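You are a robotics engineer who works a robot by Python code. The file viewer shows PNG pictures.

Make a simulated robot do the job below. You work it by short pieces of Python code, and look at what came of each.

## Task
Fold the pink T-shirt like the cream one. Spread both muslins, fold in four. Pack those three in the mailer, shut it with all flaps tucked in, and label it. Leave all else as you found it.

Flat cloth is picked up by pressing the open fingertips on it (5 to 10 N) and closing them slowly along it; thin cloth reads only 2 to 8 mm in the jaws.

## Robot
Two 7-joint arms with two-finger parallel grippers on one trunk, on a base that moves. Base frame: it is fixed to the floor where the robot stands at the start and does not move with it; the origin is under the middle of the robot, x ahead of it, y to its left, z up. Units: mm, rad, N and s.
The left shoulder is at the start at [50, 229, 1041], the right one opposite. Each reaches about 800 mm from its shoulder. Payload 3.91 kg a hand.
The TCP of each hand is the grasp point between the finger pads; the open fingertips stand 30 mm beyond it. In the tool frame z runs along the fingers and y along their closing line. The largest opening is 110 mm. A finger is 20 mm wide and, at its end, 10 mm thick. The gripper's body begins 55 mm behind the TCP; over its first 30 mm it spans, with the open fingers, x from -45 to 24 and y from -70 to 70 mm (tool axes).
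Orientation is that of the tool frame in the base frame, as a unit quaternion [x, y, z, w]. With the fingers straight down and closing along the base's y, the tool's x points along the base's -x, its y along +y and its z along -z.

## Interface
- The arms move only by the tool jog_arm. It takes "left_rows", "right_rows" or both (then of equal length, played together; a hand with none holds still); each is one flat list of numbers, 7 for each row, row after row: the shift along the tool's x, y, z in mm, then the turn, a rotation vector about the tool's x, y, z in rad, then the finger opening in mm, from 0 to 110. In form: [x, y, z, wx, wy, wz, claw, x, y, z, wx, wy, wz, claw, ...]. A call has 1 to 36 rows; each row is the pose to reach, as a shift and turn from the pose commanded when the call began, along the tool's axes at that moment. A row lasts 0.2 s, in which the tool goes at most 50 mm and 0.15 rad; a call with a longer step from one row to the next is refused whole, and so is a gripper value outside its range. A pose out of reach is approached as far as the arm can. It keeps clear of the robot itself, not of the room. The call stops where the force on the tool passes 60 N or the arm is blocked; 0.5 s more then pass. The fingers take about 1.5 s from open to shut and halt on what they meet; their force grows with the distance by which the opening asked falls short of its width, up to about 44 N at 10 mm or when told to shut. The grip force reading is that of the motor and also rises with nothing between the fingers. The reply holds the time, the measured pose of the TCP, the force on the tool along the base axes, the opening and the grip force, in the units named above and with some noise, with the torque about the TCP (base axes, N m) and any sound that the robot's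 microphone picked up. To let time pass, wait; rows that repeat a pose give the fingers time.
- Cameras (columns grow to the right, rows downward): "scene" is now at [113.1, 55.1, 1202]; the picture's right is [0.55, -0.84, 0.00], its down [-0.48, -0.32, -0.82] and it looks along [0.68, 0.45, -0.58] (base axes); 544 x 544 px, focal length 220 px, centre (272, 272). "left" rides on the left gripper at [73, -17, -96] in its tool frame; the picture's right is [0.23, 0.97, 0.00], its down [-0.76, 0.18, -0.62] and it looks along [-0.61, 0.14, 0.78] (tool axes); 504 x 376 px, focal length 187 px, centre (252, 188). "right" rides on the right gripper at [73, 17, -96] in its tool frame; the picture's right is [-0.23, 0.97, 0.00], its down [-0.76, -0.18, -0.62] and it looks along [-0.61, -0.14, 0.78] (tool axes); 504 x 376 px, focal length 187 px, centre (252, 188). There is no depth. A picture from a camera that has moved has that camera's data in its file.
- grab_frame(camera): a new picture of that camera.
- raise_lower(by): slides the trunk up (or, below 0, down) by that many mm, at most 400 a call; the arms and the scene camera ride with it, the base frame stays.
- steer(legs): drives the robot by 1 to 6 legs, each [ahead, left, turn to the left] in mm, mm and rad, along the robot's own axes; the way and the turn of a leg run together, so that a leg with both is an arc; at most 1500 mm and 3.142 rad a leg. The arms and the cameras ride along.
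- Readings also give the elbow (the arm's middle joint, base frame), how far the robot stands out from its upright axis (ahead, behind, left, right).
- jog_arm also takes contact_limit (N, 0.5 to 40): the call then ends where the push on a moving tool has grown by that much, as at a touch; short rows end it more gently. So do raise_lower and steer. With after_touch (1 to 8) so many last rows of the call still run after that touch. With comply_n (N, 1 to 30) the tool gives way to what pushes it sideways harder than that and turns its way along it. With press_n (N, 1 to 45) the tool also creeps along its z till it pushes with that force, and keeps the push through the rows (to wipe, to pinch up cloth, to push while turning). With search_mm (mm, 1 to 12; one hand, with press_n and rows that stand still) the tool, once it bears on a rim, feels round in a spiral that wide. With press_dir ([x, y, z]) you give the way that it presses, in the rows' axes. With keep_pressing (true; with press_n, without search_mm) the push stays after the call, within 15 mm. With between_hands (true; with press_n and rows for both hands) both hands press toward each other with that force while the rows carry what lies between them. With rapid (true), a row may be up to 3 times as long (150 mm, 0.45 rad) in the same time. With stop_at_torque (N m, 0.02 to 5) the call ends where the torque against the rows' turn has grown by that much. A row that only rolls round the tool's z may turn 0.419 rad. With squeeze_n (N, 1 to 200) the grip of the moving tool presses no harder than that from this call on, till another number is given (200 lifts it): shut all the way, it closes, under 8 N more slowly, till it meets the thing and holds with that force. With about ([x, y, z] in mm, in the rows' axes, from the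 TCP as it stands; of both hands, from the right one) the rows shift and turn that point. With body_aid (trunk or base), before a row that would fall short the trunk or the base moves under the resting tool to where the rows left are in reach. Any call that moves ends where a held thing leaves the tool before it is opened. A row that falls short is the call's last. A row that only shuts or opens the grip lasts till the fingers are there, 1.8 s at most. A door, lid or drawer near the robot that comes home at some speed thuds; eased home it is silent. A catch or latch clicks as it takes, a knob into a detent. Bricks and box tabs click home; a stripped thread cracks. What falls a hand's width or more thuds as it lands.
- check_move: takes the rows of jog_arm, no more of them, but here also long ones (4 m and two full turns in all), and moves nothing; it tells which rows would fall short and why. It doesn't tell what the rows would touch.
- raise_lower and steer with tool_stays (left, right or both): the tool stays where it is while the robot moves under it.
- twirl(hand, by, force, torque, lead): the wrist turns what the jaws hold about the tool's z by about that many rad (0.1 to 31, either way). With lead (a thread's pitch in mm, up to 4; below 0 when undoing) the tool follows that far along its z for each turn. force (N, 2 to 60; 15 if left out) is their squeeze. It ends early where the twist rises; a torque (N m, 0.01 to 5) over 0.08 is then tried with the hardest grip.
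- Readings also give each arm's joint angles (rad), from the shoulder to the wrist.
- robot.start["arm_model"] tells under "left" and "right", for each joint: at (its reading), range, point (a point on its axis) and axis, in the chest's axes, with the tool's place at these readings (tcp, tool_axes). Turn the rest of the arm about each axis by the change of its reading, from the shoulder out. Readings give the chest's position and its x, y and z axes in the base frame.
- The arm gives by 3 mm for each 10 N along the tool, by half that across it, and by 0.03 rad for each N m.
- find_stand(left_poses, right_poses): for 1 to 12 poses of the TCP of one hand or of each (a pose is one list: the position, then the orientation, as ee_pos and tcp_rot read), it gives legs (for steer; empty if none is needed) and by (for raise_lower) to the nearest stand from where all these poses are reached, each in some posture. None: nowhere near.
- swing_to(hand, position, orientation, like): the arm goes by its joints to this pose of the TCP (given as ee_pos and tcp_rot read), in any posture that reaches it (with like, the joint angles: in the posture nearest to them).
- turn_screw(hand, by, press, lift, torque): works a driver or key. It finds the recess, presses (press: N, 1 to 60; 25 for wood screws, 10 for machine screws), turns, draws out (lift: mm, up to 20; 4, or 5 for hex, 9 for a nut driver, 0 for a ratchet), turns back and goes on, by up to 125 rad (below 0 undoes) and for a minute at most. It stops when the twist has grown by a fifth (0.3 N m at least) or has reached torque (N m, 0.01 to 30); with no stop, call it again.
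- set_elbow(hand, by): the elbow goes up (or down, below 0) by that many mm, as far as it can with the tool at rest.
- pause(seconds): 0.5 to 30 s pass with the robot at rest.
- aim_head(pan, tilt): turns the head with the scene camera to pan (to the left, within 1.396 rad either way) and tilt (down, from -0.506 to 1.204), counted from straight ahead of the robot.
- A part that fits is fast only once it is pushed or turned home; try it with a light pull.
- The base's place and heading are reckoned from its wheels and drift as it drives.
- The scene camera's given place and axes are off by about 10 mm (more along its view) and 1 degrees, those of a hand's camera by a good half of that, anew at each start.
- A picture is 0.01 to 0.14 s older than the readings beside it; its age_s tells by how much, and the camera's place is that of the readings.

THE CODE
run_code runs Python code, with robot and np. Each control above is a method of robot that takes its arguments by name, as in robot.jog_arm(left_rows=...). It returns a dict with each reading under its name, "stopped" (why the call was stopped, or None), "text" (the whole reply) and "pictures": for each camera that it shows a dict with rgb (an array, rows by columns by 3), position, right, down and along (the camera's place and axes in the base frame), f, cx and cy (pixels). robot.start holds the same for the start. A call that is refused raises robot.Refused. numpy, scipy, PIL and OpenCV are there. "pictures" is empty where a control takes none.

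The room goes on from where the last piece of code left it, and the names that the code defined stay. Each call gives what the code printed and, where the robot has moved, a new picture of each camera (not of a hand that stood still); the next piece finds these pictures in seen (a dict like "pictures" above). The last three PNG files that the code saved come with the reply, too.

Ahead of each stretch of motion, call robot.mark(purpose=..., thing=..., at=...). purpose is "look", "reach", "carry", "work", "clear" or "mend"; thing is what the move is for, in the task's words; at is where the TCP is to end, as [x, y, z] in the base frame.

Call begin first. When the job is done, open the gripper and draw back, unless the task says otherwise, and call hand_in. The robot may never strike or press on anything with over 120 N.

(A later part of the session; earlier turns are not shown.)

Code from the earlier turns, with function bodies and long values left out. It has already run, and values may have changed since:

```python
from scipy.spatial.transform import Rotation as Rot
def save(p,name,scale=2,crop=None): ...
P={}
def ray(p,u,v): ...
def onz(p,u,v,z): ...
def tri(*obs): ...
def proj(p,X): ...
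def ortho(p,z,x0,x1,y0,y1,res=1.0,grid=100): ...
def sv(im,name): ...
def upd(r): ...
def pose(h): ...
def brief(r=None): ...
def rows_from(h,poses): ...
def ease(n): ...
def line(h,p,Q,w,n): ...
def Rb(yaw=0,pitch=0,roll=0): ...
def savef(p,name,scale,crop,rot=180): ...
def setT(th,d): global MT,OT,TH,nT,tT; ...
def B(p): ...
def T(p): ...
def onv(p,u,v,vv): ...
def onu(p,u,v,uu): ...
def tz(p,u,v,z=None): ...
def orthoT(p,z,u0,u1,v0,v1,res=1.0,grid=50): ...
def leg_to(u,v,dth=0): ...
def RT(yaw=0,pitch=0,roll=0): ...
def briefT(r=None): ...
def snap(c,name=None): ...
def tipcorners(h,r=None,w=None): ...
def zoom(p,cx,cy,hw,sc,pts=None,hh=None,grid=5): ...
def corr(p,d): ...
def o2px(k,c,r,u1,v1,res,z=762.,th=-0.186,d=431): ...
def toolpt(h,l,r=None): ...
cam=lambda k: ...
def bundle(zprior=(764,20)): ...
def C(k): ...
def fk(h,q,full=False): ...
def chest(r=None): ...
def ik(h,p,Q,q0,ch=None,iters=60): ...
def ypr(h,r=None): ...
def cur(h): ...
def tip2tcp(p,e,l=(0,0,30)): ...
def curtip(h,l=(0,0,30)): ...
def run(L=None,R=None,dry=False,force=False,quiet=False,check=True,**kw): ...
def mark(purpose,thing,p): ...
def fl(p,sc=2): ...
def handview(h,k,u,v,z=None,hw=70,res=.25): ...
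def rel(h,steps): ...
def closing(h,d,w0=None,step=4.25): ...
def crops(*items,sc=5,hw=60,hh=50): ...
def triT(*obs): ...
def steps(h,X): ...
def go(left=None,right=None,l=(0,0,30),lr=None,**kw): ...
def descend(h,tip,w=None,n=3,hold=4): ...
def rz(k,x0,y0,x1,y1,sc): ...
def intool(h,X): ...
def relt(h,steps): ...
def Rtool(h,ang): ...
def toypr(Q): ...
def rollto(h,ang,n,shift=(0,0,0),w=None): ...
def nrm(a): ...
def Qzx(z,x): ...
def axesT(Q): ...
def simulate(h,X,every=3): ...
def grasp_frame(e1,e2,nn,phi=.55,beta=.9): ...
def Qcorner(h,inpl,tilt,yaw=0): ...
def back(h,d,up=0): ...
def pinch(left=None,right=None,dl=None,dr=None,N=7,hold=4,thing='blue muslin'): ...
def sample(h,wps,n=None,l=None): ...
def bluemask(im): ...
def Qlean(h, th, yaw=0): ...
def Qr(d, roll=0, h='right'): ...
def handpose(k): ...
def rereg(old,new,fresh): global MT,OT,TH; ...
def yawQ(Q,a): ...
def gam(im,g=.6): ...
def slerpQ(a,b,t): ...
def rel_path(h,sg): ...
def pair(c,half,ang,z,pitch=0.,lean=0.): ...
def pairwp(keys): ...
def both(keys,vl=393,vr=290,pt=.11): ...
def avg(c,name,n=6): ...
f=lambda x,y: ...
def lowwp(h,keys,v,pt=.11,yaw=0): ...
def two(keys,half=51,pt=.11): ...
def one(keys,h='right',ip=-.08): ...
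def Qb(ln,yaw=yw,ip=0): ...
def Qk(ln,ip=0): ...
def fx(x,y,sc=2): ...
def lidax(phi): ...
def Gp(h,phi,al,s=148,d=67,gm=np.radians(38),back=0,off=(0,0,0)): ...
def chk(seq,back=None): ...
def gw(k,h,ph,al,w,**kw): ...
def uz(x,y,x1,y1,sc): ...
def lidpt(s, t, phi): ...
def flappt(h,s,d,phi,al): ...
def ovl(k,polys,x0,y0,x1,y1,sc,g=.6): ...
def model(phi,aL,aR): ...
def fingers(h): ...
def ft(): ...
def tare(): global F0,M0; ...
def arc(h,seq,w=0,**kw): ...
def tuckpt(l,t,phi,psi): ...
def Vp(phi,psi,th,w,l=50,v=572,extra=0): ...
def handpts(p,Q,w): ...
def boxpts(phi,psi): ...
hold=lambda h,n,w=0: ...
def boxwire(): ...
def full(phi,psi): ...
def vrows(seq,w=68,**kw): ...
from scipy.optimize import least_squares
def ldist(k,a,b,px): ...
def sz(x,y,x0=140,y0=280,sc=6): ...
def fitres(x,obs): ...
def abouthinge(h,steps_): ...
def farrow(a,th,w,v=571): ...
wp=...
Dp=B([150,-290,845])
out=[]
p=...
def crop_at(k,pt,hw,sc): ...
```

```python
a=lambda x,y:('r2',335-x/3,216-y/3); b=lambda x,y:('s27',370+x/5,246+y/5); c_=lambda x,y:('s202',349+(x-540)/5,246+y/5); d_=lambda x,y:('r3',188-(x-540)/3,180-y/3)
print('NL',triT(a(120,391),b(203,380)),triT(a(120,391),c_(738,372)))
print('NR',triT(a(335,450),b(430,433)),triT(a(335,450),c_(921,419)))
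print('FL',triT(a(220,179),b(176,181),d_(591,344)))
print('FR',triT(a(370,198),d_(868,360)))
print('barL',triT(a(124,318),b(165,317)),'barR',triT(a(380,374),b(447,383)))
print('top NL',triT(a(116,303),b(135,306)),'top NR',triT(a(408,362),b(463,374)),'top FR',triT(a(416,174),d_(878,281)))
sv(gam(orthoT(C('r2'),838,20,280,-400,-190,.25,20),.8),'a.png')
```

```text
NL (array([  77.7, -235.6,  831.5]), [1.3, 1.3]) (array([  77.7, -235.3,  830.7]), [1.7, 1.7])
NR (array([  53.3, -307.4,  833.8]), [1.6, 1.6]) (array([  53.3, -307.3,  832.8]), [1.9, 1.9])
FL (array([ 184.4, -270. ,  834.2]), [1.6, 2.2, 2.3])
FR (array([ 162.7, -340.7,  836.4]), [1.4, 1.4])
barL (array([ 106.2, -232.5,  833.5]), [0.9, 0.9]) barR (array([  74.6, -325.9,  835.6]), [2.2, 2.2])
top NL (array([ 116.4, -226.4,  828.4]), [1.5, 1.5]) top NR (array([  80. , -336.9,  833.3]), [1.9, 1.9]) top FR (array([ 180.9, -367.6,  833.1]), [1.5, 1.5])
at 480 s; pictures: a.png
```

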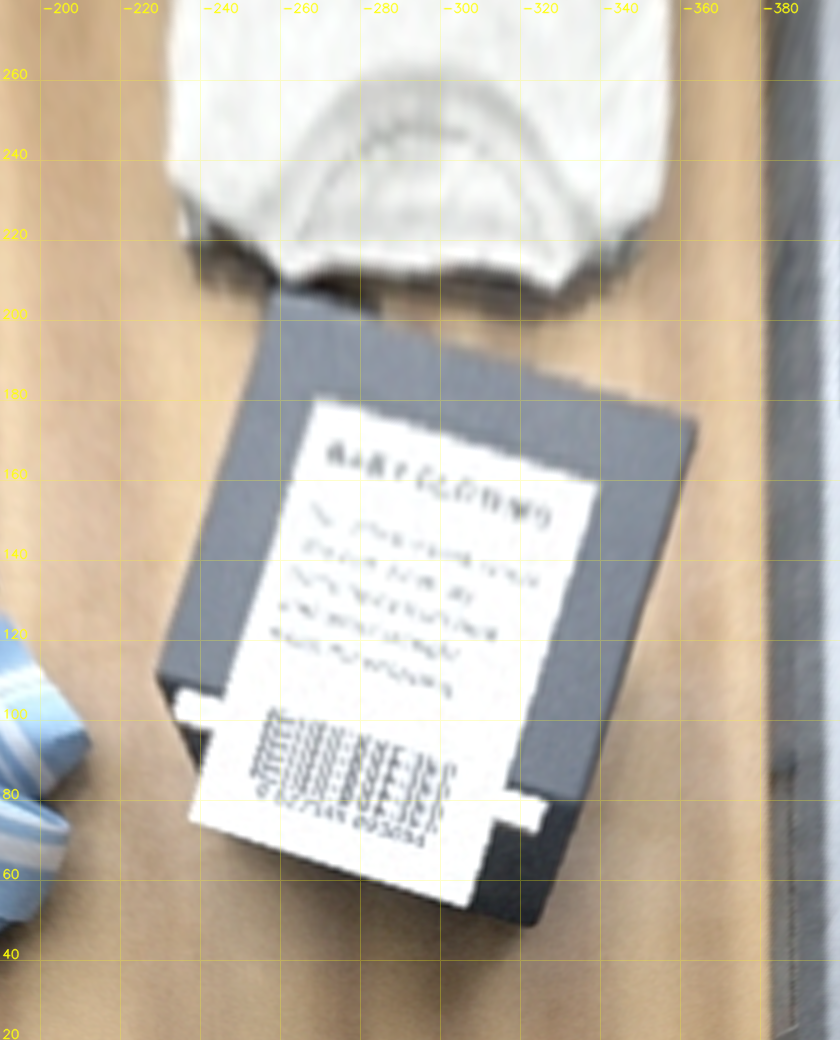

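```python
yl=-.30; Ql=Qcorner('right',0,np.pi/2,yl); fw=np.array([np.cos(yl),np.sin(yl),0]); E=np.array([65.5,-271.5,833.])
def testpath(wp,dz=0,sh=(0,0)):
    o=np.array([sh[0],sh[1],dz])
    w2=[(k,np.asarray(p,float)-o,Q,w) for k,p,Q,w in wp]
    X=sample('right',w2,l=(0,0,30)); simulate('right',X,4)
    print(robot.check_move(right_rows=rows_from('right',X[1::2]+[X[-1]]))['text'])
wp=[(6,(130,260,930),Qcorner('right',.05,.7,-.15),40),(12,(80,20,900),Qcorner('right',0,1.2,-.3),30),(18,E-60*fw+[0,20,20],Qcorner('right',0,1.5,yl),30),(21,E-35*fw,Ql,30),(24,E+16*fw,Ql,30)]
for dz,sh in((0,(0,0)),(-120,(0,0)),(0,(0,-150))):
    print('--',dz,sh); testpath(wp,dz,sh)
print('place')
wp=[(6,(150,520,920),Qcorner('right',0,1.0,0),40),(12,(139,600,880),Qcorner('right',0,1.31,0),30)]
for dz,sh in((0,(0,0)),(-120,(0,0)),(0,(-80,0))):
    print('--',dz,sh); testpath(wp,dz,sh)
```

```text
-- 0 (0, 0)
r 4 tcp [110. 343. 962.] err 0 0.0 q [ 2.23  0.66 -2.37  2.24  1.15 -0.93  0.19] elb [ -73.   99. 1285.] wr [  13.  339. 1126.]
r 8 tcp [ 99. 188. 942.] err 0 0.0 q [ 2.1   1.34 -2.46  2.4   0.42 -1.09  0.07] elb [-202.  -21. 1169.] wr [ -44.  213. 1064.]
r 12 tcp [ 53.  28. 911.] err 0 0.0 q [ 1.94  1.99 -2.47  2.24 -0.29 -0.65  0.05] elb [-383.  -11. 1084.] wr [-116.   81.  980.]
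r 16 tcp [  -6. -165.  873.] err 0 0.0 q [ 2.45  2.47 -2.36  1.55 -0.75  0.31  0.05] elb [-419.   73.  951.] wr [-185. -109.  902.]
r 20 tcp [  -8. -245.  837.] err 0 0.0 q [ 2.85  2.41 -2.36  0.93 -0.57  0.73 -0.34] elb [-333.   61.  924.] wr [-189. -189.  839.]
r 24 tcp [  52. -267.  833.] err 38 0.04 q [ 2.87  2.36 -2.47  0.97 -0.52  0.59 -0.32] elb [-324.   50.  933.] wr [-154. -186.  858.]
every row is in reach
-- -120 (0, 0)
r 4 tcp [ 110.  343. 1048.] err 0 0.0 q [ 2.4   0.73 -2.24  2.21  1.48 -1.04 -0.06] elb [-110.   83. 1311.] wr [  13.  339. 1212.]
r 8 tcp [  99.  188. 1064.] err 3 0.01 q [ 2.61  1.35 -2.47  2.41  0.96 -1.2  -0.23] elb [-228.  -22. 1200.] wr [ -40.  212. 1189.]
r 12 tcp [  53.   28. 1031.] err 0 0.0 q [ 2.16  2.14 -2.13  2.39  0.51 -0.83 -0.69] elb [-403.    7. 1046.] wr [-116.   81. 1100.]
r 16 tcp [  -6. -165.  993.] err 0 0.0 q [ 1.73  2.2  -2.    1.78  0.83  0.15 -1.01] elb [-445.   16. 1105.] wr [-185. -109. 1021.]
r 20 tcp [  -8. -245.  957.] err 0 0.0 q [ 1.84  1.99 -2.29  1.3   0.89  0.58 -0.97] elb [-388.  -11. 1097.] wr [-189. -189.  959.]
r 24 tcp [  52. -267.  953.] err 0 0.0 q [ 1.77  1.69 -2.47  1.07  1.26  0.73 -1.04] elb [-303.  -32. 1120.] wr [-129. -211.  953.]
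every row is in reach
-- 0 (0, -150)
r 4 tcp [110. 434. 962.] err 0 0.0 q [ 2.18  0.34 -2.25  2.12  1.25 -0.96  0.37] elb [ -30.  188. 1299.] wr [  13.  430. 1126.]
r 8 tcp [ 99. 358. 942.] err 0 0.0 q [ 2.13  0.37 -2.45  2.36  0.69 -1.28  0.86] elb [ -25.  178. 1283.] wr [ -44.  383. 1064.]
r 12 tcp [ 53. 178. 911.] err 18 0.02 q [ 1.61  1.26 -2.47  2.41 -0.36 -1.45  0.53] elb [-175.  -14. 1129.] wr [-104.  227.  964.]
r 16 tcp [ -6. -15. 873.] err 0 0.0 q [ 1.49  1.89 -2.47  2.05 -1.19 -0.91  0.99] elb [-369.  -20. 1131.] wr [-185.   41.  901.]
r 20 tcp [ -8. -95. 837.] err 0 0.0 q [ 1.22  1.6  -2.47  1.63 -1.27 -1.26  1.43] elb [-284.  -33. 1124.] wr [-189.  -39.  839.]
r 24 tcp [  52. -117.  833.] err 0 0.0 q [ 1.24  1.46 -2.43  1.46 -1.18 -1.2   1.49] elb [-242.  -29. 1110.] wr [-129.  -61.  833.]
every row is in reach
place
-- 0 (0, 0)
r 4 tcp [119. 493. 952.] err 0 0.0 q [ 2.13  0.09 -2.25  2.07  0.99 -1.07  0.64] elb [ -12.  266. 1293.] wr [ -11.  489. 1091.]
r 8 tcp [120. 551. 918.] err 0 0.0 q [ 1.94 -0.27 -2.35  1.91  0.7  -1.45  0.97] elb [  -2.  374. 1234.] wr [-53. 551. 996.]
r 12 tcp [110. 600. 888.] err 0 0.0 q [ 1.57 -0.3  -2.26  1.69  0.4  -1.74  0.79] elb [  10.  384. 1128.] wr [-74. 600. 937.]
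every row is in reach
-- -120 (0, 0)
r 4 tcp [ 119.  493. 1037.] err 0 0.0 q [ 2.31  0.17 -2.14  2.07  1.25 -1.06  0.42] elb [ -47.  240. 1341.] wr [ -11.  489. 1175.]
r 8 tcp [ 120.  551. 1042.] err 0 0.0 q [ 2.3  -0.15 -2.16  2.03  0.95 -1.33  0.81] elb [ -47.  340. 1334.] wr [ -53.  551. 1121.]
r 12 tcp [ 110.  600. 1008.] err 0 0.0 q [ 2.03 -0.3  -2.13  1.88  0.74 -1.63  0.82] elb [ -15.  385. 1259.] wr [ -74.  600. 1057.]
every row is in reach
-- 0 (-80, 0)
r 4 tcp [178. 493. 952.] err 0 0.0 q [ 2.07  0.11 -2.27  1.87  1.02 -0.97  0.46] elb [  -4.  259. 1278.] wr [  48.  489. 1091.]
r 8 tcp [200. 551. 918.] err 0 0.0 q [ 1.87 -0.18 -2.37  1.68  0.63 -1.27  0.8 ] elb [  12.  347. 1216.] wr [ 27. 551. 996.]
r 12 tcp [190. 600. 888.] err 0 0.0 q [ 1.63 -0.3  -2.34  1.48  0.44 -1.47  0.78] elb [  11.  383. 1144.] wr [  6. 600. 937.]
every row is in reach
at 480 s; pictures: scene
```

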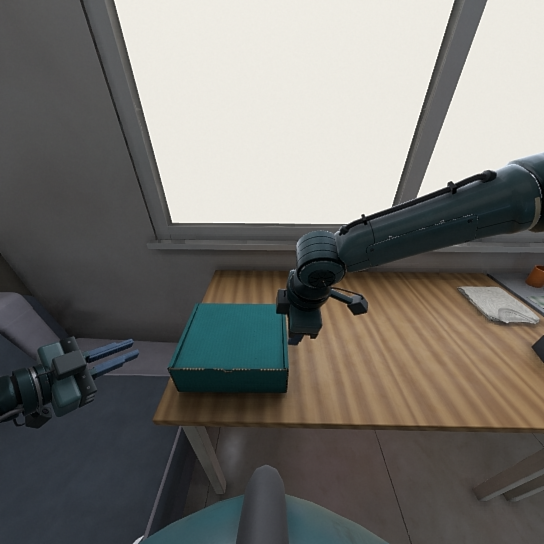

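```python
wp=[(6,(100,200,930),Qcorner('right',.05,.7,-.15),40),(12,(60,-20,900),Qcorner('right',0,1.2,-.3),30),(17,E-60*fw+[0,20,20],Qcorner('right',0,1.5,yl),30),(20,E-35*fw,Ql,30),(24,E+16*fw,Ql,30)]
for dz,sh in((0,(-60,-100)),(-60,(-60,-100))):
    print('--',dz,sh); testpath(wp,dz,sh)
print('place')
wp=[(6,(150,450,920),Qcorner('right',0,1.0,0),40),(12,(139,600,880),Qcorner('right',0,1.31,0),30)]
for dz,sh in((0,(-60,-100)),):
    print('--',dz,sh); testpath(wp,dz,sh)
print(T(P['l279']['position']),T(toolpt('left',[98,0,-96])))
```

```text
-- 0 (-60, -100)
r 4 tcp [132. 368. 962.] err 0 0.0 q [ 2.19  0.56 -2.33  2.14  1.2  -0.92  0.18] elb [ -53.  126. 1286.] wr [  35.  364. 1126.]
r 8 tcp [131. 237. 942.] err 0 0.0 q [ 2.08  1.   -2.46  2.32  0.48 -1.12  0.33] elb [-119.   24. 1214.] wr [ -12.  262. 1065.]
r 12 tcp [ 93.  88. 911.] err 0 0.0 q [ 1.81  1.59 -2.47  2.27 -0.31 -0.99  0.34] elb [-274.  -33. 1126.] wr [-76. 141. 980.]
r 16 tcp [  44. -100.  865.] err 0 0.0 q [ 1.54  1.73 -2.47  1.69 -1.27 -0.85  1.3 ] elb [-319.  -30. 1125.] wr [-137.  -44.  886.]
r 20 tcp [  63. -152.  833.] err 0 0.0 q [ 1.24  1.4  -2.47  1.3  -1.18 -1.17  1.63] elb [-227.  -26. 1104.] wr [-118.  -96.  833.]
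r 24 tcp [ 112. -167.  833.] err 0 0.0 q [ 1.22  1.28 -2.45  1.11 -1.13 -1.1   1.71] elb [-192.  -16. 1091.] wr [ -69. -111.  833.]
every row is in reach
-- -60 (-60, -100)
r 4 tcp [ 132.  368. 1004.] err 0 0.0 q [ 2.27  0.59 -2.27  2.13  1.35 -0.96  0.06] elb [ -71.  117. 1302.] wr [  35.  364. 1168.]
r 8 tcp [ 131.  237. 1005.] err 0 0.0 q [ 2.32  1.02 -2.47  2.36  0.72 -1.12  0.19] elb [-145.   20. 1246.] wr [ -12.  262. 1128.]
r 12 tcp [ 93.  88. 971.] err 0 0.0 q [ 2.1   1.77 -2.47  2.37 -0.02 -0.95 -0.03] elb [-316.  -29. 1102.] wr [ -76.  141. 1040.]
r 16 tcp [  44. -100.  925.] err 0 0.0 q [ 2.32  2.33 -2.44  1.84 -0.52 -0.06 -0.02] elb [-421.   44.  990.] wr [-137.  -44.  946.]
r 20 tcp [  63. -152.  893.] err 5 0.01 q [ 2.71  2.47 -2.47  1.49 -0.72  0.28 -0.08] elb [-365.   74.  921.] wr [-121. -100.  898.]
r 24 tcp [ 112. -167.  893.] err 26 0.03 q [ 2.87  2.47 -2.47  1.41 -1.07  0.34  0.2 ] elb [-330.   74.  911.] wr [ -94. -111.  909.]
every row is in reach
place
-- 0 (-60, -100)
r 4 tcp [164. 509. 952.] err 0 0.0 q [ 2.08  0.06 -2.25  1.88  1.04 -1.    0.5 ] elb [  -5.  274. 1281.] wr [  34.  504. 1091.]
r 8 tcp [180. 606. 918.] err 0 0.0 q [ 1.82 -0.3  -2.29  1.57  0.69 -1.33  0.73] elb [   5.  383. 1199.] wr [  7. 606. 996.]
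r 12 tcp [170. 700. 888.] err 26 0.04 q [ 0.81 -0.3  -1.45  1.16 -0.53 -1.45 -0.08] elb [-70. 388. 941.] wr [ -9. 682. 928.]
every row is in reach
[-21.14170517 891.35002509 892.2       ] [ -9.80214921 916.53508985 877.3258613 ]
at 480 s; pictures: scene
```

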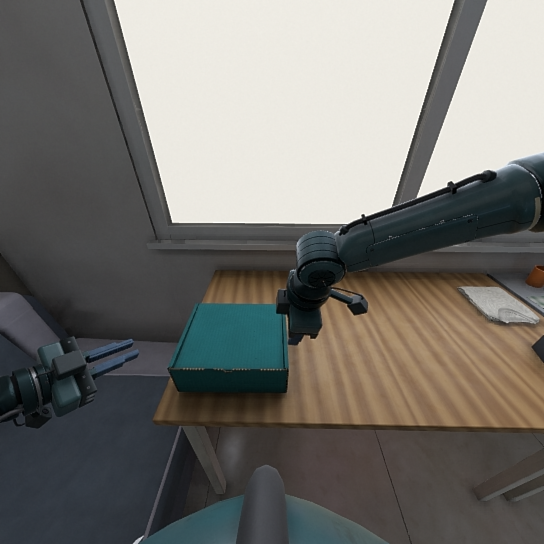

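```python
Ql=Qcorner('right',0,1.545,yl)
mark('reach','label',E-14*fw)
r=upd(robot.steer(legs=[leg_to(-391,436)])); briefT()
if not r['stopped']:
    wp=[(6,(95,190,935),Qcorner('right',.05,.7,-.15),40),(12,(60,-30,900),Qcorner('right',0,1.2,-.3),30),(17,E-58*fw+[0,35,22],Qcorner('right',0,1.5,yl),30),(20,E-30*fw,Ql,30)]
    r=go(None,wp)
    avg('scene','s280',4); avg('right','r280',4)
    sv(gam(fl(P['r280'],2),.8),'a.png')
```

```text
t 481.8 stopped: None | base [-392.  436.] -0.005 chest z 1139.9
  left [  2.1 740.4 926.6] ypr [-1.578  1.001  0.862] F [-2.  -0.3  1.8] w 16.2 g 0.2 elb [-353.  976. 1162.] q [ 0.72  1.72 -1.38  2.22 -1.93 -0.22  2.71]
  right [ 39.8 386.7 972.8] ypr [ 1.587  0.095 -0.294] F [-0.5 -0.  -0.4] w 49.7 g 0.1 elb [ -88.  109. 1286.] q [ 2.13  0.38 -2.13  1.99  1.63 -0.96 -0.04]
  >> stops so far: 1
t 486.2 stopped: None | base [-392.  436.] -0.005 chest z 1140.1
  left [  2.1 740.2 926.4] ypr [-1.577  1.002  0.862] F [-2.2 -0.5  1.5] w 16.2 g 0.0 elb [-353.  976. 1162.] q [ 0.72  1.72 -1.38  2.22 -1.93 -0.22  2.71]
  right [   8.6 -253.7  834.3] ypr [ 1.274 -0.004 -1.544] F [-1.  -0.3 -0.9] w 29.7 g 0.0 elb [-294.  -95. 1095.] q [ 1.01  1.4  -2.18  1.15 -1.29 -1.06  1.74]
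  >> stops so far: 1
at 486 s; pictures: scene, right, left, a.png
```

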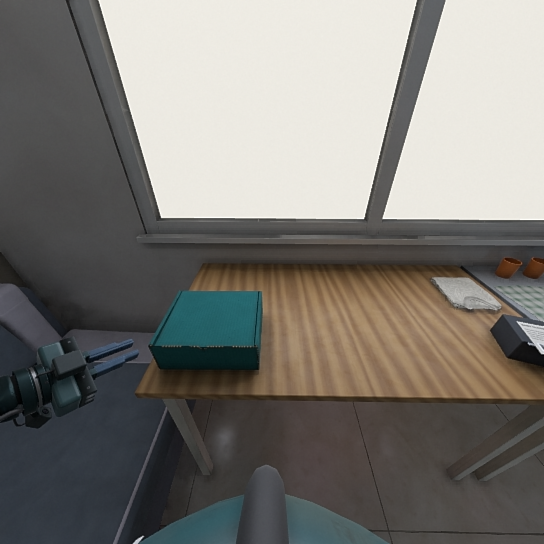

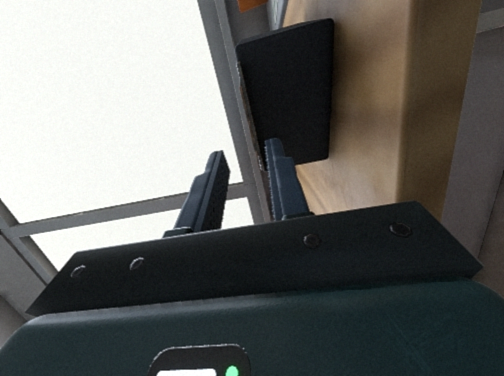

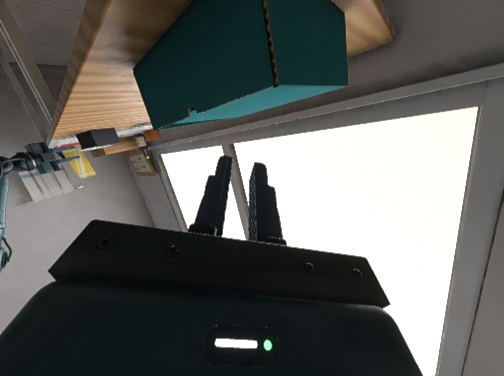

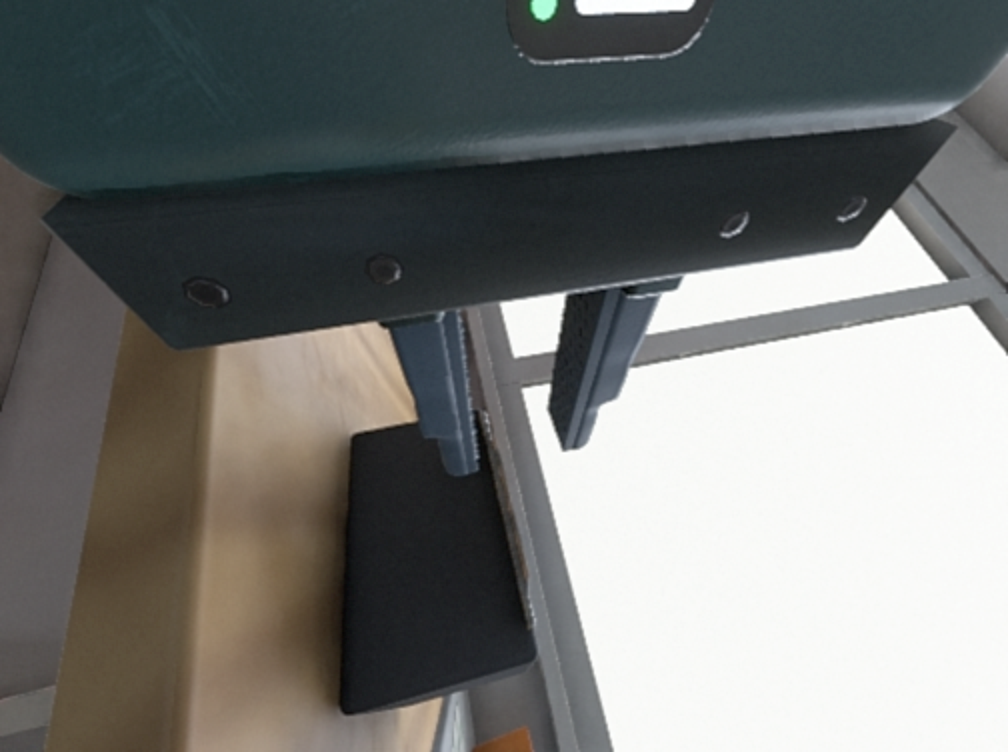

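```python
avg('right','r280',10)
lab=[[77.7,-235.5,833],[53.3,-307.4,833],[162.7,-340.7,833],[184.4,-270,833],[77.7,-235.5,833]]
bar=[[106.2,-232.5,831],[74.6,-325.9,831]]
top=[[116.4,-226.4,830],[80,-336.9,830],[180.9,-367.6,830]]
bot=[[116.4,-226.4,759],[80,-336.9,759],[180.9,-367.6,759]]
sv(np.hstack([ovl('r280',[],210,10,350,200,5,.5)]),'a.png'); sv(ovl('r280',[lab,bar,top,bot],210,10,350,200,5,.5),'b.png')
print(T(P['r280']['position']),T(C('r280')['position']))
avg('scene','s280',6); sv(ovl('s280',[lab,bar,top,bot],470,290,544,380,9,.7),'c.png')
```

```text
[-105.05551868 -295.53315446  820.3       ] [ -98.22354793 -289.62783198  818.00339162]
at 486 s; pictures: a.png, b.png, c.png
```

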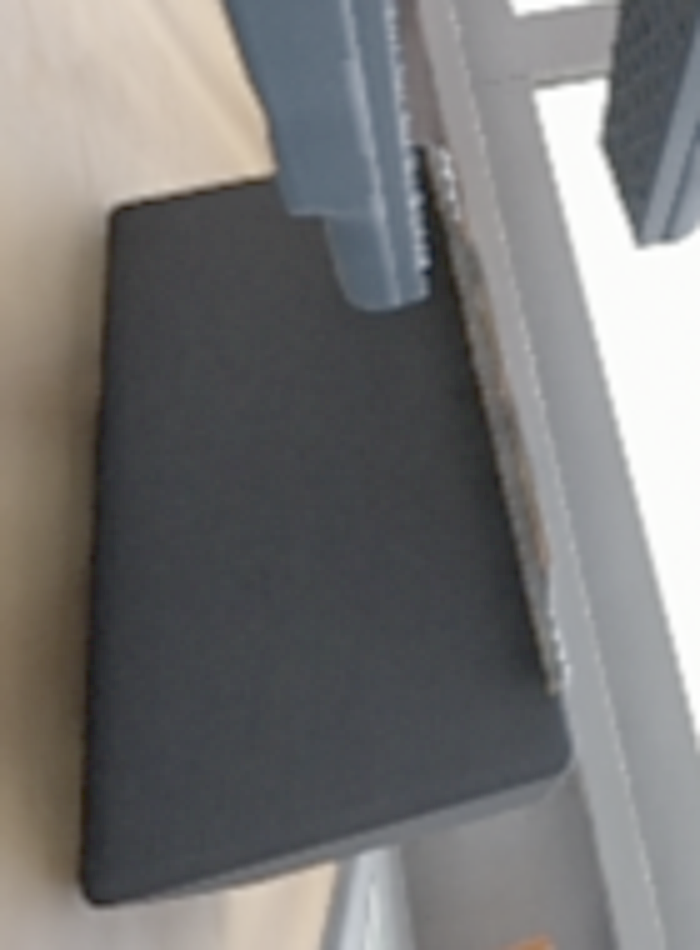

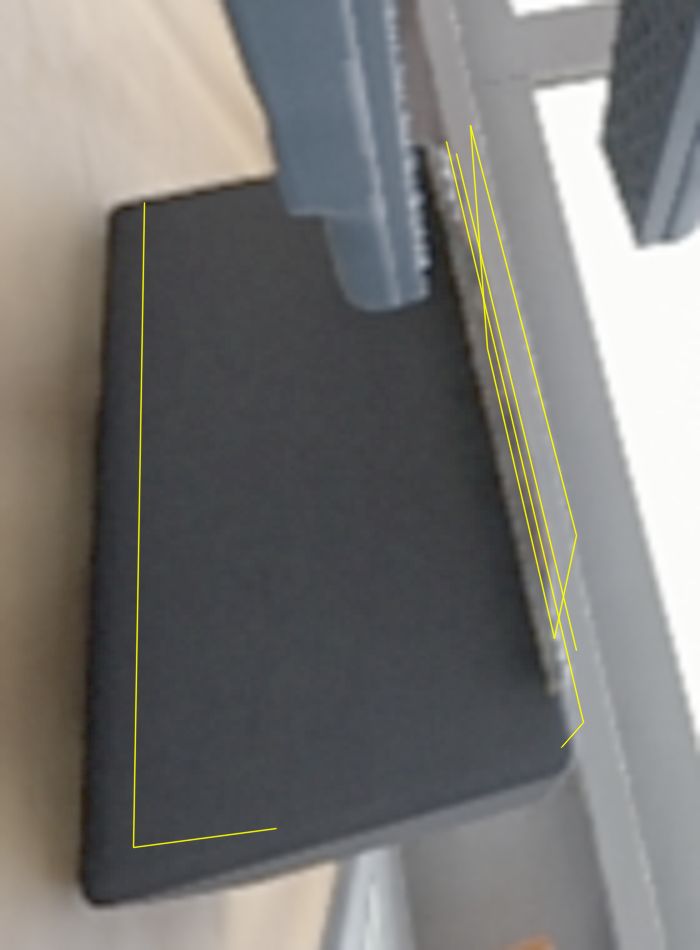

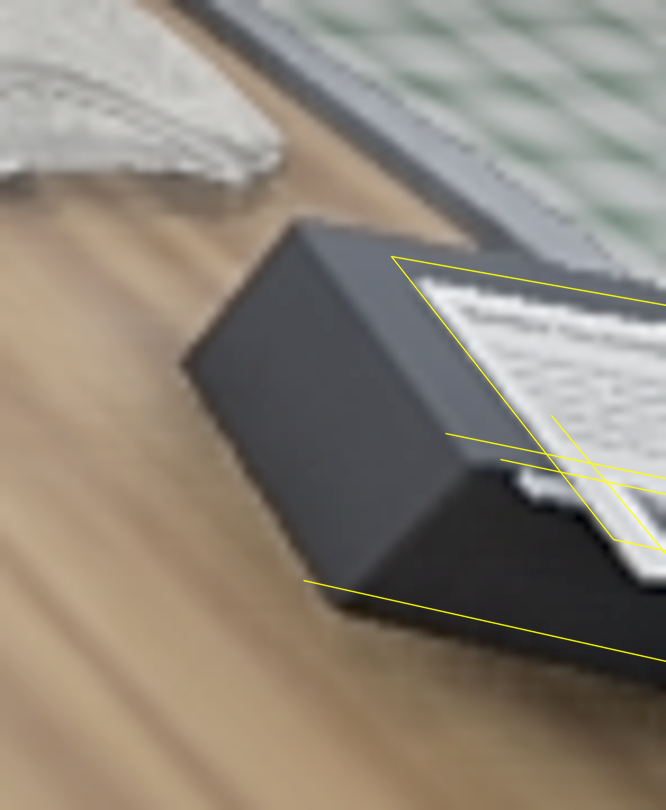

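```python
rr=lambda x,y:(350-x/5,200-y/5); ss=lambda x,y:(470+x/9,290+y/9)
print('bot NL',tz(C('r280'),*rr(108,212),758).round(1),tz(C('s280'),*ss(335,603),758).round(1),triT(('r280',*rr(108,212)),('s280',*ss(335,603))))
print('bot NR',tz(C('r280'),*rr(86,903),758).round(1))
print('bar L',triT(('r280',*rr(440,148)),('s280',*ss(520,480))))
print('label NL',tz(C('s280'),*ss(638,578),832).round(1),'FL',tz(C('s280'),*ss(415,280),832).round(1),'top NL',tz(C('s280'),*ss(470,463),830).round(1))
mod=np.array([[116.4,-226.4,758],[80,-336.9,758],[80,-336.9,830],[74.6,-325.9,831],[106.2,-232.5,831]],float)
ob=[rr(108,212),rr(86,903),rr(575,765),rr(560,690),rr(440,148)]
c0=np.array([98,-281.6,0])
def xf(x,p): return Rot.from_euler('z',x[3]).apply(np.asarray(p,float)-c0)+c0+x[:3]
res=least_squares(lambda x:np.r_[np.concatenate([proj(C('r280'),B(xf(x,p)))-o for p,o in zip(mod,ob)]),x[3]*60],[0,0,0,0]); print(res.x.round(3),res.fun.round(1))
xd=res.x
im=rz('r280',215,50,290,200,7).astype(float); im=np.clip((im-60)*3,0,255).astype(np.uint8)
sv(np.hstack([im,ovl('r280',[[xf(xd,p) for p in q] for q in(lab,bar,top,bot)],215,50,290,200,7,.5)]),'a.png')
print([xf(xd,p).round(1) for p in lab],curtip('right'))
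```

```text
bot NL [  93.7 -233.7  758. ] [ 108.7 -230.5  758. ] (array([ 108.5, -230.6,  755.4]), [2.2, 2.2])
bot NR [  63.  -337.1  758. ]
bar L (array([ 100. , -233.1,  828.3]), [1.1, 1.1])
label NL [  65.8 -231.3  832. ] FL [ 174.9 -269.8  832. ] top NL [ 105.6 -223.8  830. ]
[-8.862 -2.478 -3.627  0.008] [-0.5  1.   0.6 -0.1  0.7  0.1 -0.8  0.2 -0.4 -1.3  0.5]
[array([  68.5, -238.1,  829.4]), array([  44.6, -310.2,  829.4]), array([ 154.3, -342.7,  829.4]), array([ 175.4, -271.8,  829.4]), array([  68.5, -238.1,  829.4])] [  37.31537193 -262.49685841  833.49371742]
at 486 s; pictures: a.png
```

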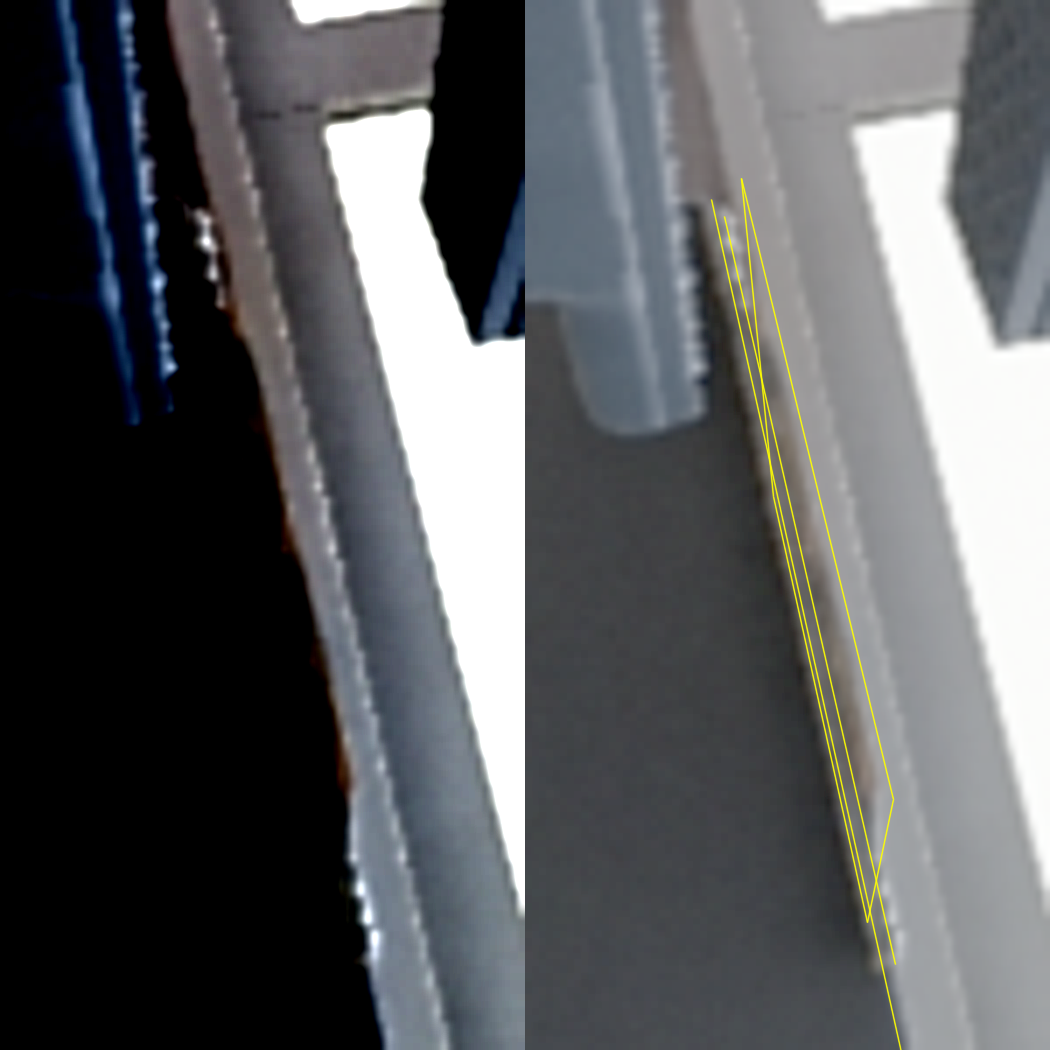

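```python
yl=-.297; fw=np.array([np.cos(yl),np.sin(yl),0]); E=np.array([56.5,-274.2,827.5]); Ql=Qcorner('right',0,1.56,yl)
mark('reach','label',E-13*fw)
tare()
r=go(None,[(2,E-3*fw,Ql,24),(4,E+14*fw,Ql,14),(5,E+16.5*fw,Ql,10),(6,E+16.5*fw,Ql,0)],squeeze_n=25); ft()
avg('right','r281',6); avg('scene','s281',3)
sv(gam(rz('r281',170,0,360,240,4),.5),'a.png'); sv(ovl('s281',[],470,290,544,380,9,.7),'c.png')
```

```text
t 487.9 stopped: None | base [-392.  436.] -0.005 chest z 1140.2
  left [  1.8 740.4 926.3] ypr [-1.577  1.002  0.862] F [-2.3 -0.6  1.5] w 16.2 g 0.0 elb [-353.  976. 1162.] q [ 0.72  1.72 -1.38  2.22 -1.93 -0.22  2.71]
  right [  43.1 -270.5  829.5] ypr [ 1.269  0.003 -1.563] F [-1.   0.2  2.1] w 0.1 g 43.4 elb [-263.  -84. 1071.] q [ 0.97  1.27 -2.16  0.93 -1.26 -1.03  1.85]
  >> stops so far: 1
left F [-0.2 -0.1  0. ] M [0.01  0.002 0.03 ] w 16.2 g 0.0
right F [-0.   0.5  3. ] M [-0.121 -0.056 -0.08 ] w 0.1 g 43.4
at 488 s; pictures: scene, right, a.png, c.png
```

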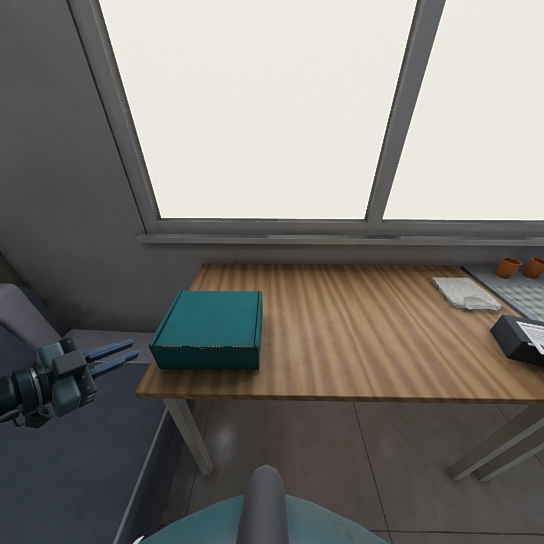

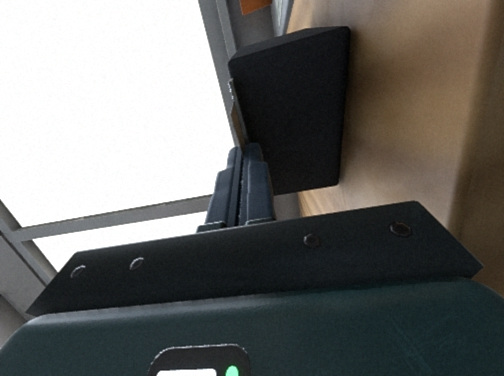

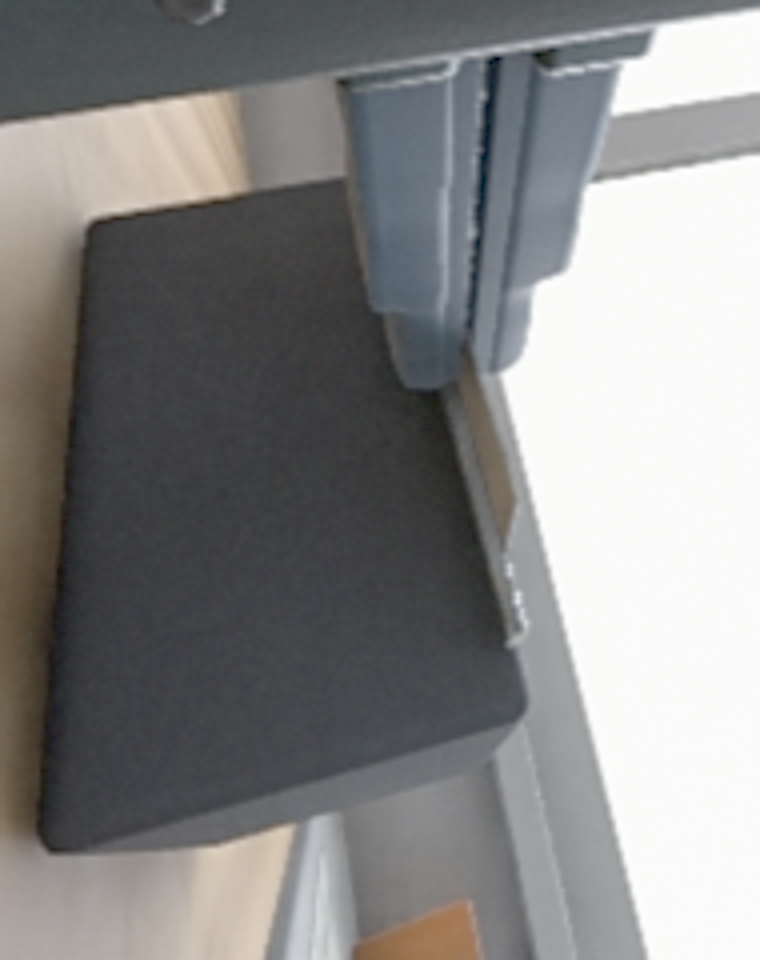

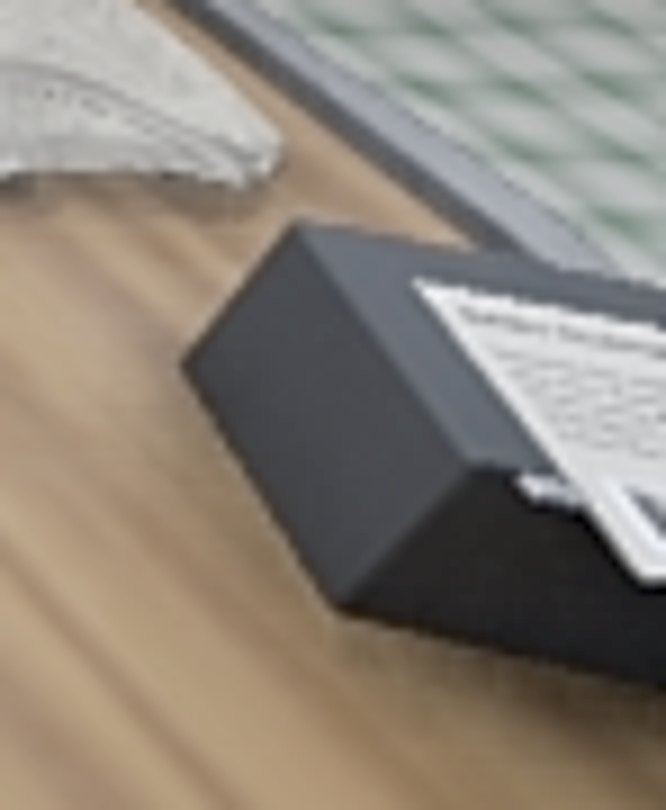

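```python
mark('carry','label',[110,600,888])
up=np.array([0,0,1.])
r=run(None,rel('right',[(-a*fw+b*up,0) for a,b in((2,1.5),(6,3),(11,5),(17,8),(24,11),(32,15))]),contact_limit=8); ft()
avg('right','r282',4); avg('scene','s282',3)
sv(gam(rz('r282',170,0,360,240,4),.5),'a.png'); sv(ovl('s282',[],470,290,544,380,9,.7),'c.png')
```

```text
t 489.9 stopped: None | base [-392.  436.] -0.005 chest z 1140.1
  left [  2.  740.2 926.4] ypr [-1.577  1.002  0.862] F [-2.4 -0.3  1.7] w 16.2 g 0.0 elb [-353.  976. 1162.] q [ 0.72  1.72 -1.38  2.22 -1.93 -0.22  2.71]
  right [  13.2 -260.8  842.8] ypr [ 1.271  0.008 -1.562] F [-0.8  0.  -0.4] w 0.0 g 42.3 elb [-294.  -95. 1095.] q [ 1.    1.41 -2.15  1.13 -1.31 -1.04  1.77]
  >> stops so far: 1
left F [-0.2  0.2  0.2] M [0.017 0.014 0.01 ] w 16.2 g 0.0
right F [0.1 0.3 0.5] M [ 0.017  0.065 -0.05 ] w 0.0 g 42.3
at 490 s; pictures: scene, right, a.png, c.png
```

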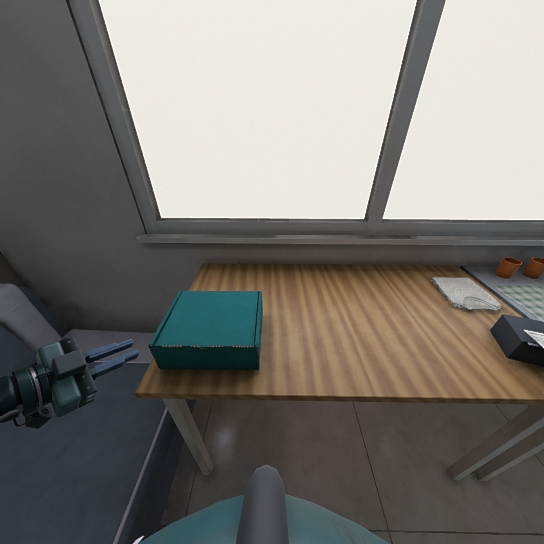

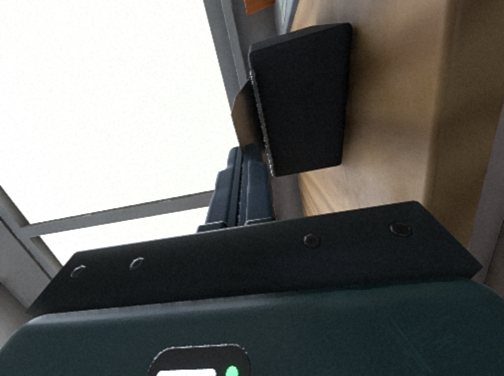

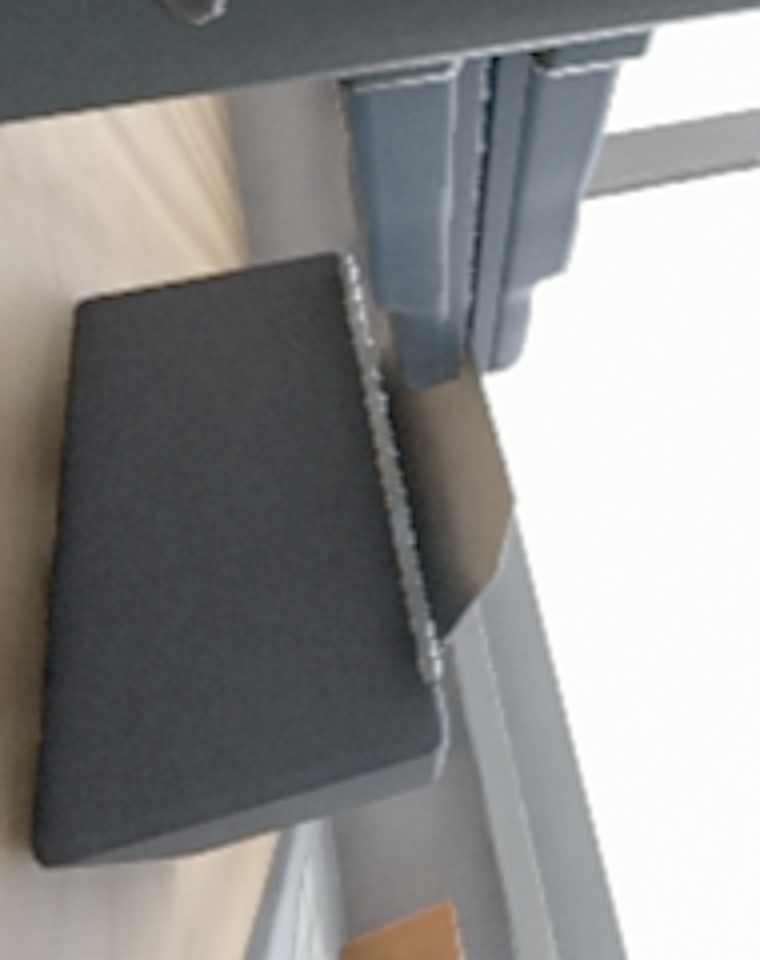

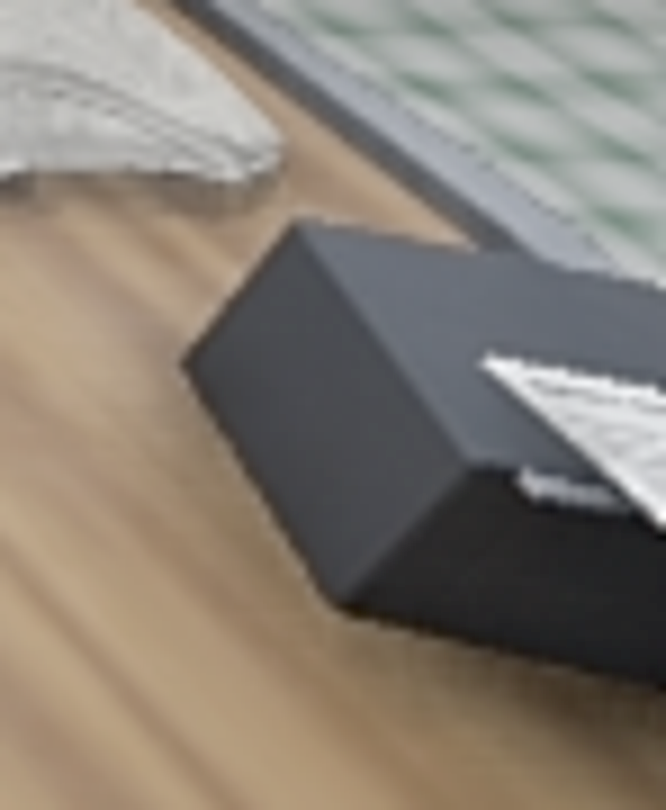

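```python
sv(ovl('s280',boxwire(),135,275,285,385,7),'a.png')
q=lambda x,y:(135+x/7,275+y/7)
p0=curtip('right')
wp=[(3,p0+[-22,10,32],Qcorner('right',0,1.56,yl),0),(7,(40,-150,925),Qcorner('right',0,1.5,-.28),0),(12,(105,40,950),Qcorner('right',0,1.45,-.2),0),(18,(130,290,955),Qcorner('right',0,1.4,-.08),0),(23,(128,500,945),Qcorner('right',0,1.38,0),0),(27,(125,585,935),Qcorner('right',0,1.38,0),0)]
go(None,wp,dry=True); simulate('right',sample('right',wp,l=(0,0,30)),3)
```

```text
right max step 45.9 0.023
every row is in reach
r 3 tcp [  -9. -251.  875.] err 0 0.0 q [ 1.08  1.57 -2.12  1.33 -1.38 -0.99  1.68] elb [-336. -102. 1123.] wr [-190. -195.  877.]
r 6 tcp [   4. -175.  917.] err 0 0.0 q [ 1.18  1.75 -2.    1.73 -1.25 -0.8   1.31] elb [-382. -100. 1147.] wr [-178. -122.  927.]
r 9 tcp [ 36. -72. 941.] err 0 0.0 q [ 1.21  1.71 -1.91  2.04 -0.88 -0.82  0.82] elb [-372. -101. 1143.] wr [-147.  -24.  959.]
r 12 tcp [ 76.  46. 954.] err 0 0.0 q [ 1.24  1.48 -1.86  2.2  -0.57 -1.03  0.47] elb [-301.  -99. 1119.] wr [-109.   83.  977.]
r 15 tcp [ 93. 168. 958.] err 0 0.0 q [ 1.25  1.13 -1.83  2.27 -0.4  -1.33  0.29] elb [-206.  -65. 1089.] wr [-93. 194. 986.]
r 18 tcp [101. 292. 960.] err 0 0.0 q [ 1.24  0.73 -1.78  2.2  -0.28 -1.58  0.19] elb [-115.   15. 1058.] wr [-86. 307. 992.]
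r 21 tcp [100. 427. 956.] err 0 0.0 q [ 1.21  0.3  -1.74  1.97 -0.22 -1.71  0.14] elb [ -63.  133. 1031.] wr [-87. 430. 991.]
r 24 tcp [ 98. 529. 948.] err 0 0.0 q [ 1.18 -0.02 -1.72  1.67 -0.2  -1.71  0.12] elb [ -59.  232. 1019.] wr [-89. 529. 984.]
r 27 tcp [ 96. 585. 941.] err 0 0.0 q [ 1.15 -0.2  -1.72  1.46 -0.2  -1.68  0.13] elb [ -71.  287. 1015.] wr [-91. 585. 977.]
at 490 s; pictures: scene, a.png
```

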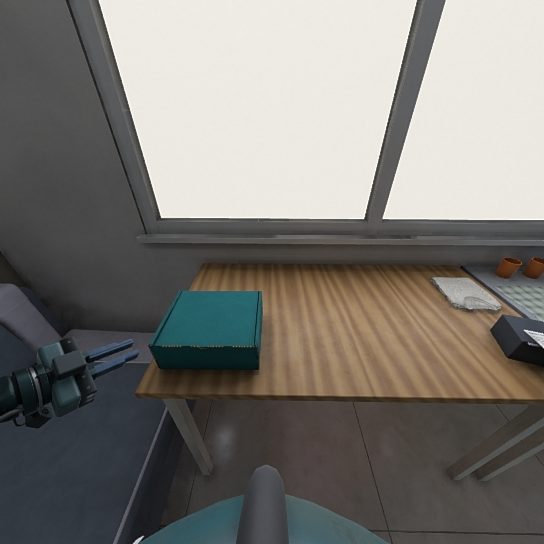

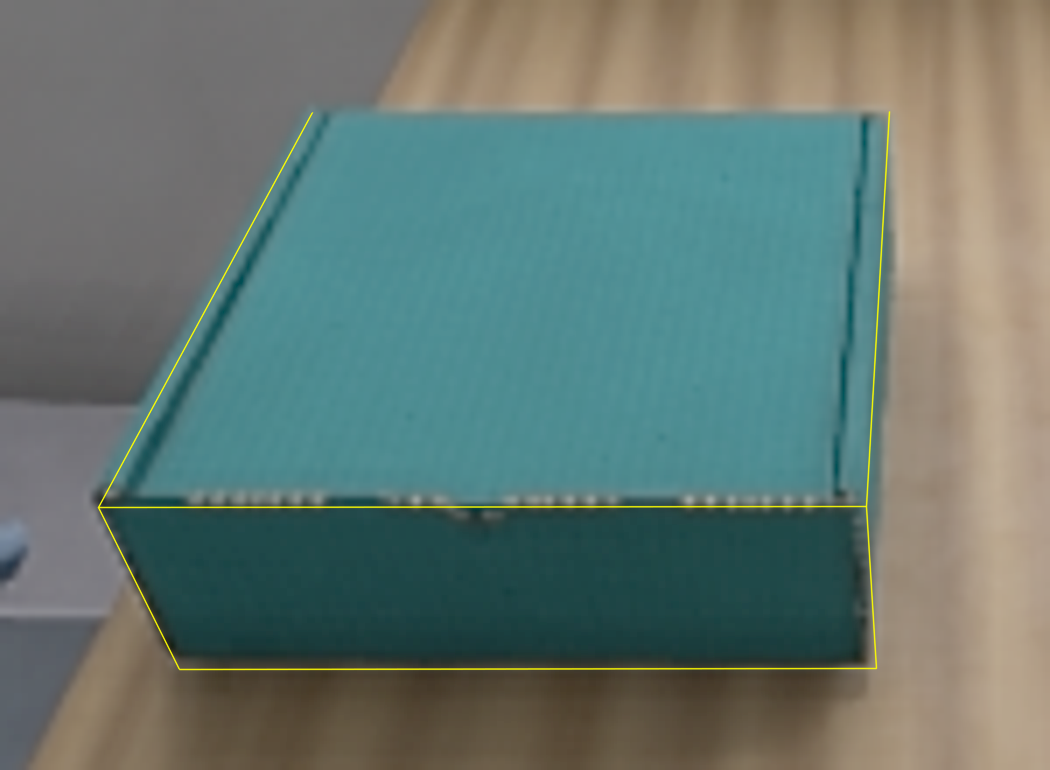

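```python
wp=[(3,p0+[-22,10,34],Qcorner('right',0,1.56,yl),0),(7,(40,-150,930),Qcorner('right',0,1.52,-.28),0),(12,(108,40,958),Qcorner('right',0,1.48,-.2),0),(18,(135,290,970),Qcorner('right',0,1.45,-.08),0),(23,(135,500,968),Qcorner('right',0,1.45,0),0),(27,(135,595,962),Qcorner('right',0,1.45,0),0)]
r=go(None,wp)
avg('right','r283',4); avg('scene','s283',4); avg('left','l283',4)
sv(gam(fl(P['r283'],2),.7),'a.png'); sv(ovl('s283',[],135,255,285,385,7,.8),'b.png'); sv(gam(fl(P['l283'],2),.7),'c.png')
```

```text
t 495.7 stopped: None | base [-392.  436.] -0.005 chest z 1139.6
  left [  2.1 740.2 926.4] ypr [-1.577  1.002  0.862] F [-2.4 -0.5  1.8] w 16.2 g 0.0 elb [-353.  976. 1161.] q [ 0.73  1.72 -1.38  2.22 -1.93 -0.22  2.71]
  right [104.5 595.5 961.1] ypr [ 1.567 -0.008 -1.45 ] F [-1.1 -0.2 -0.2] w 0.0 g 42.9 elb [ -72.  298. 1019.] q [ 1.16 -0.23 -1.7   1.4  -0.26 -1.67  0.1 ]
  >> stops so far: 1
at 496 s; pictures: scene, right, a.png, b.png, c.png
```

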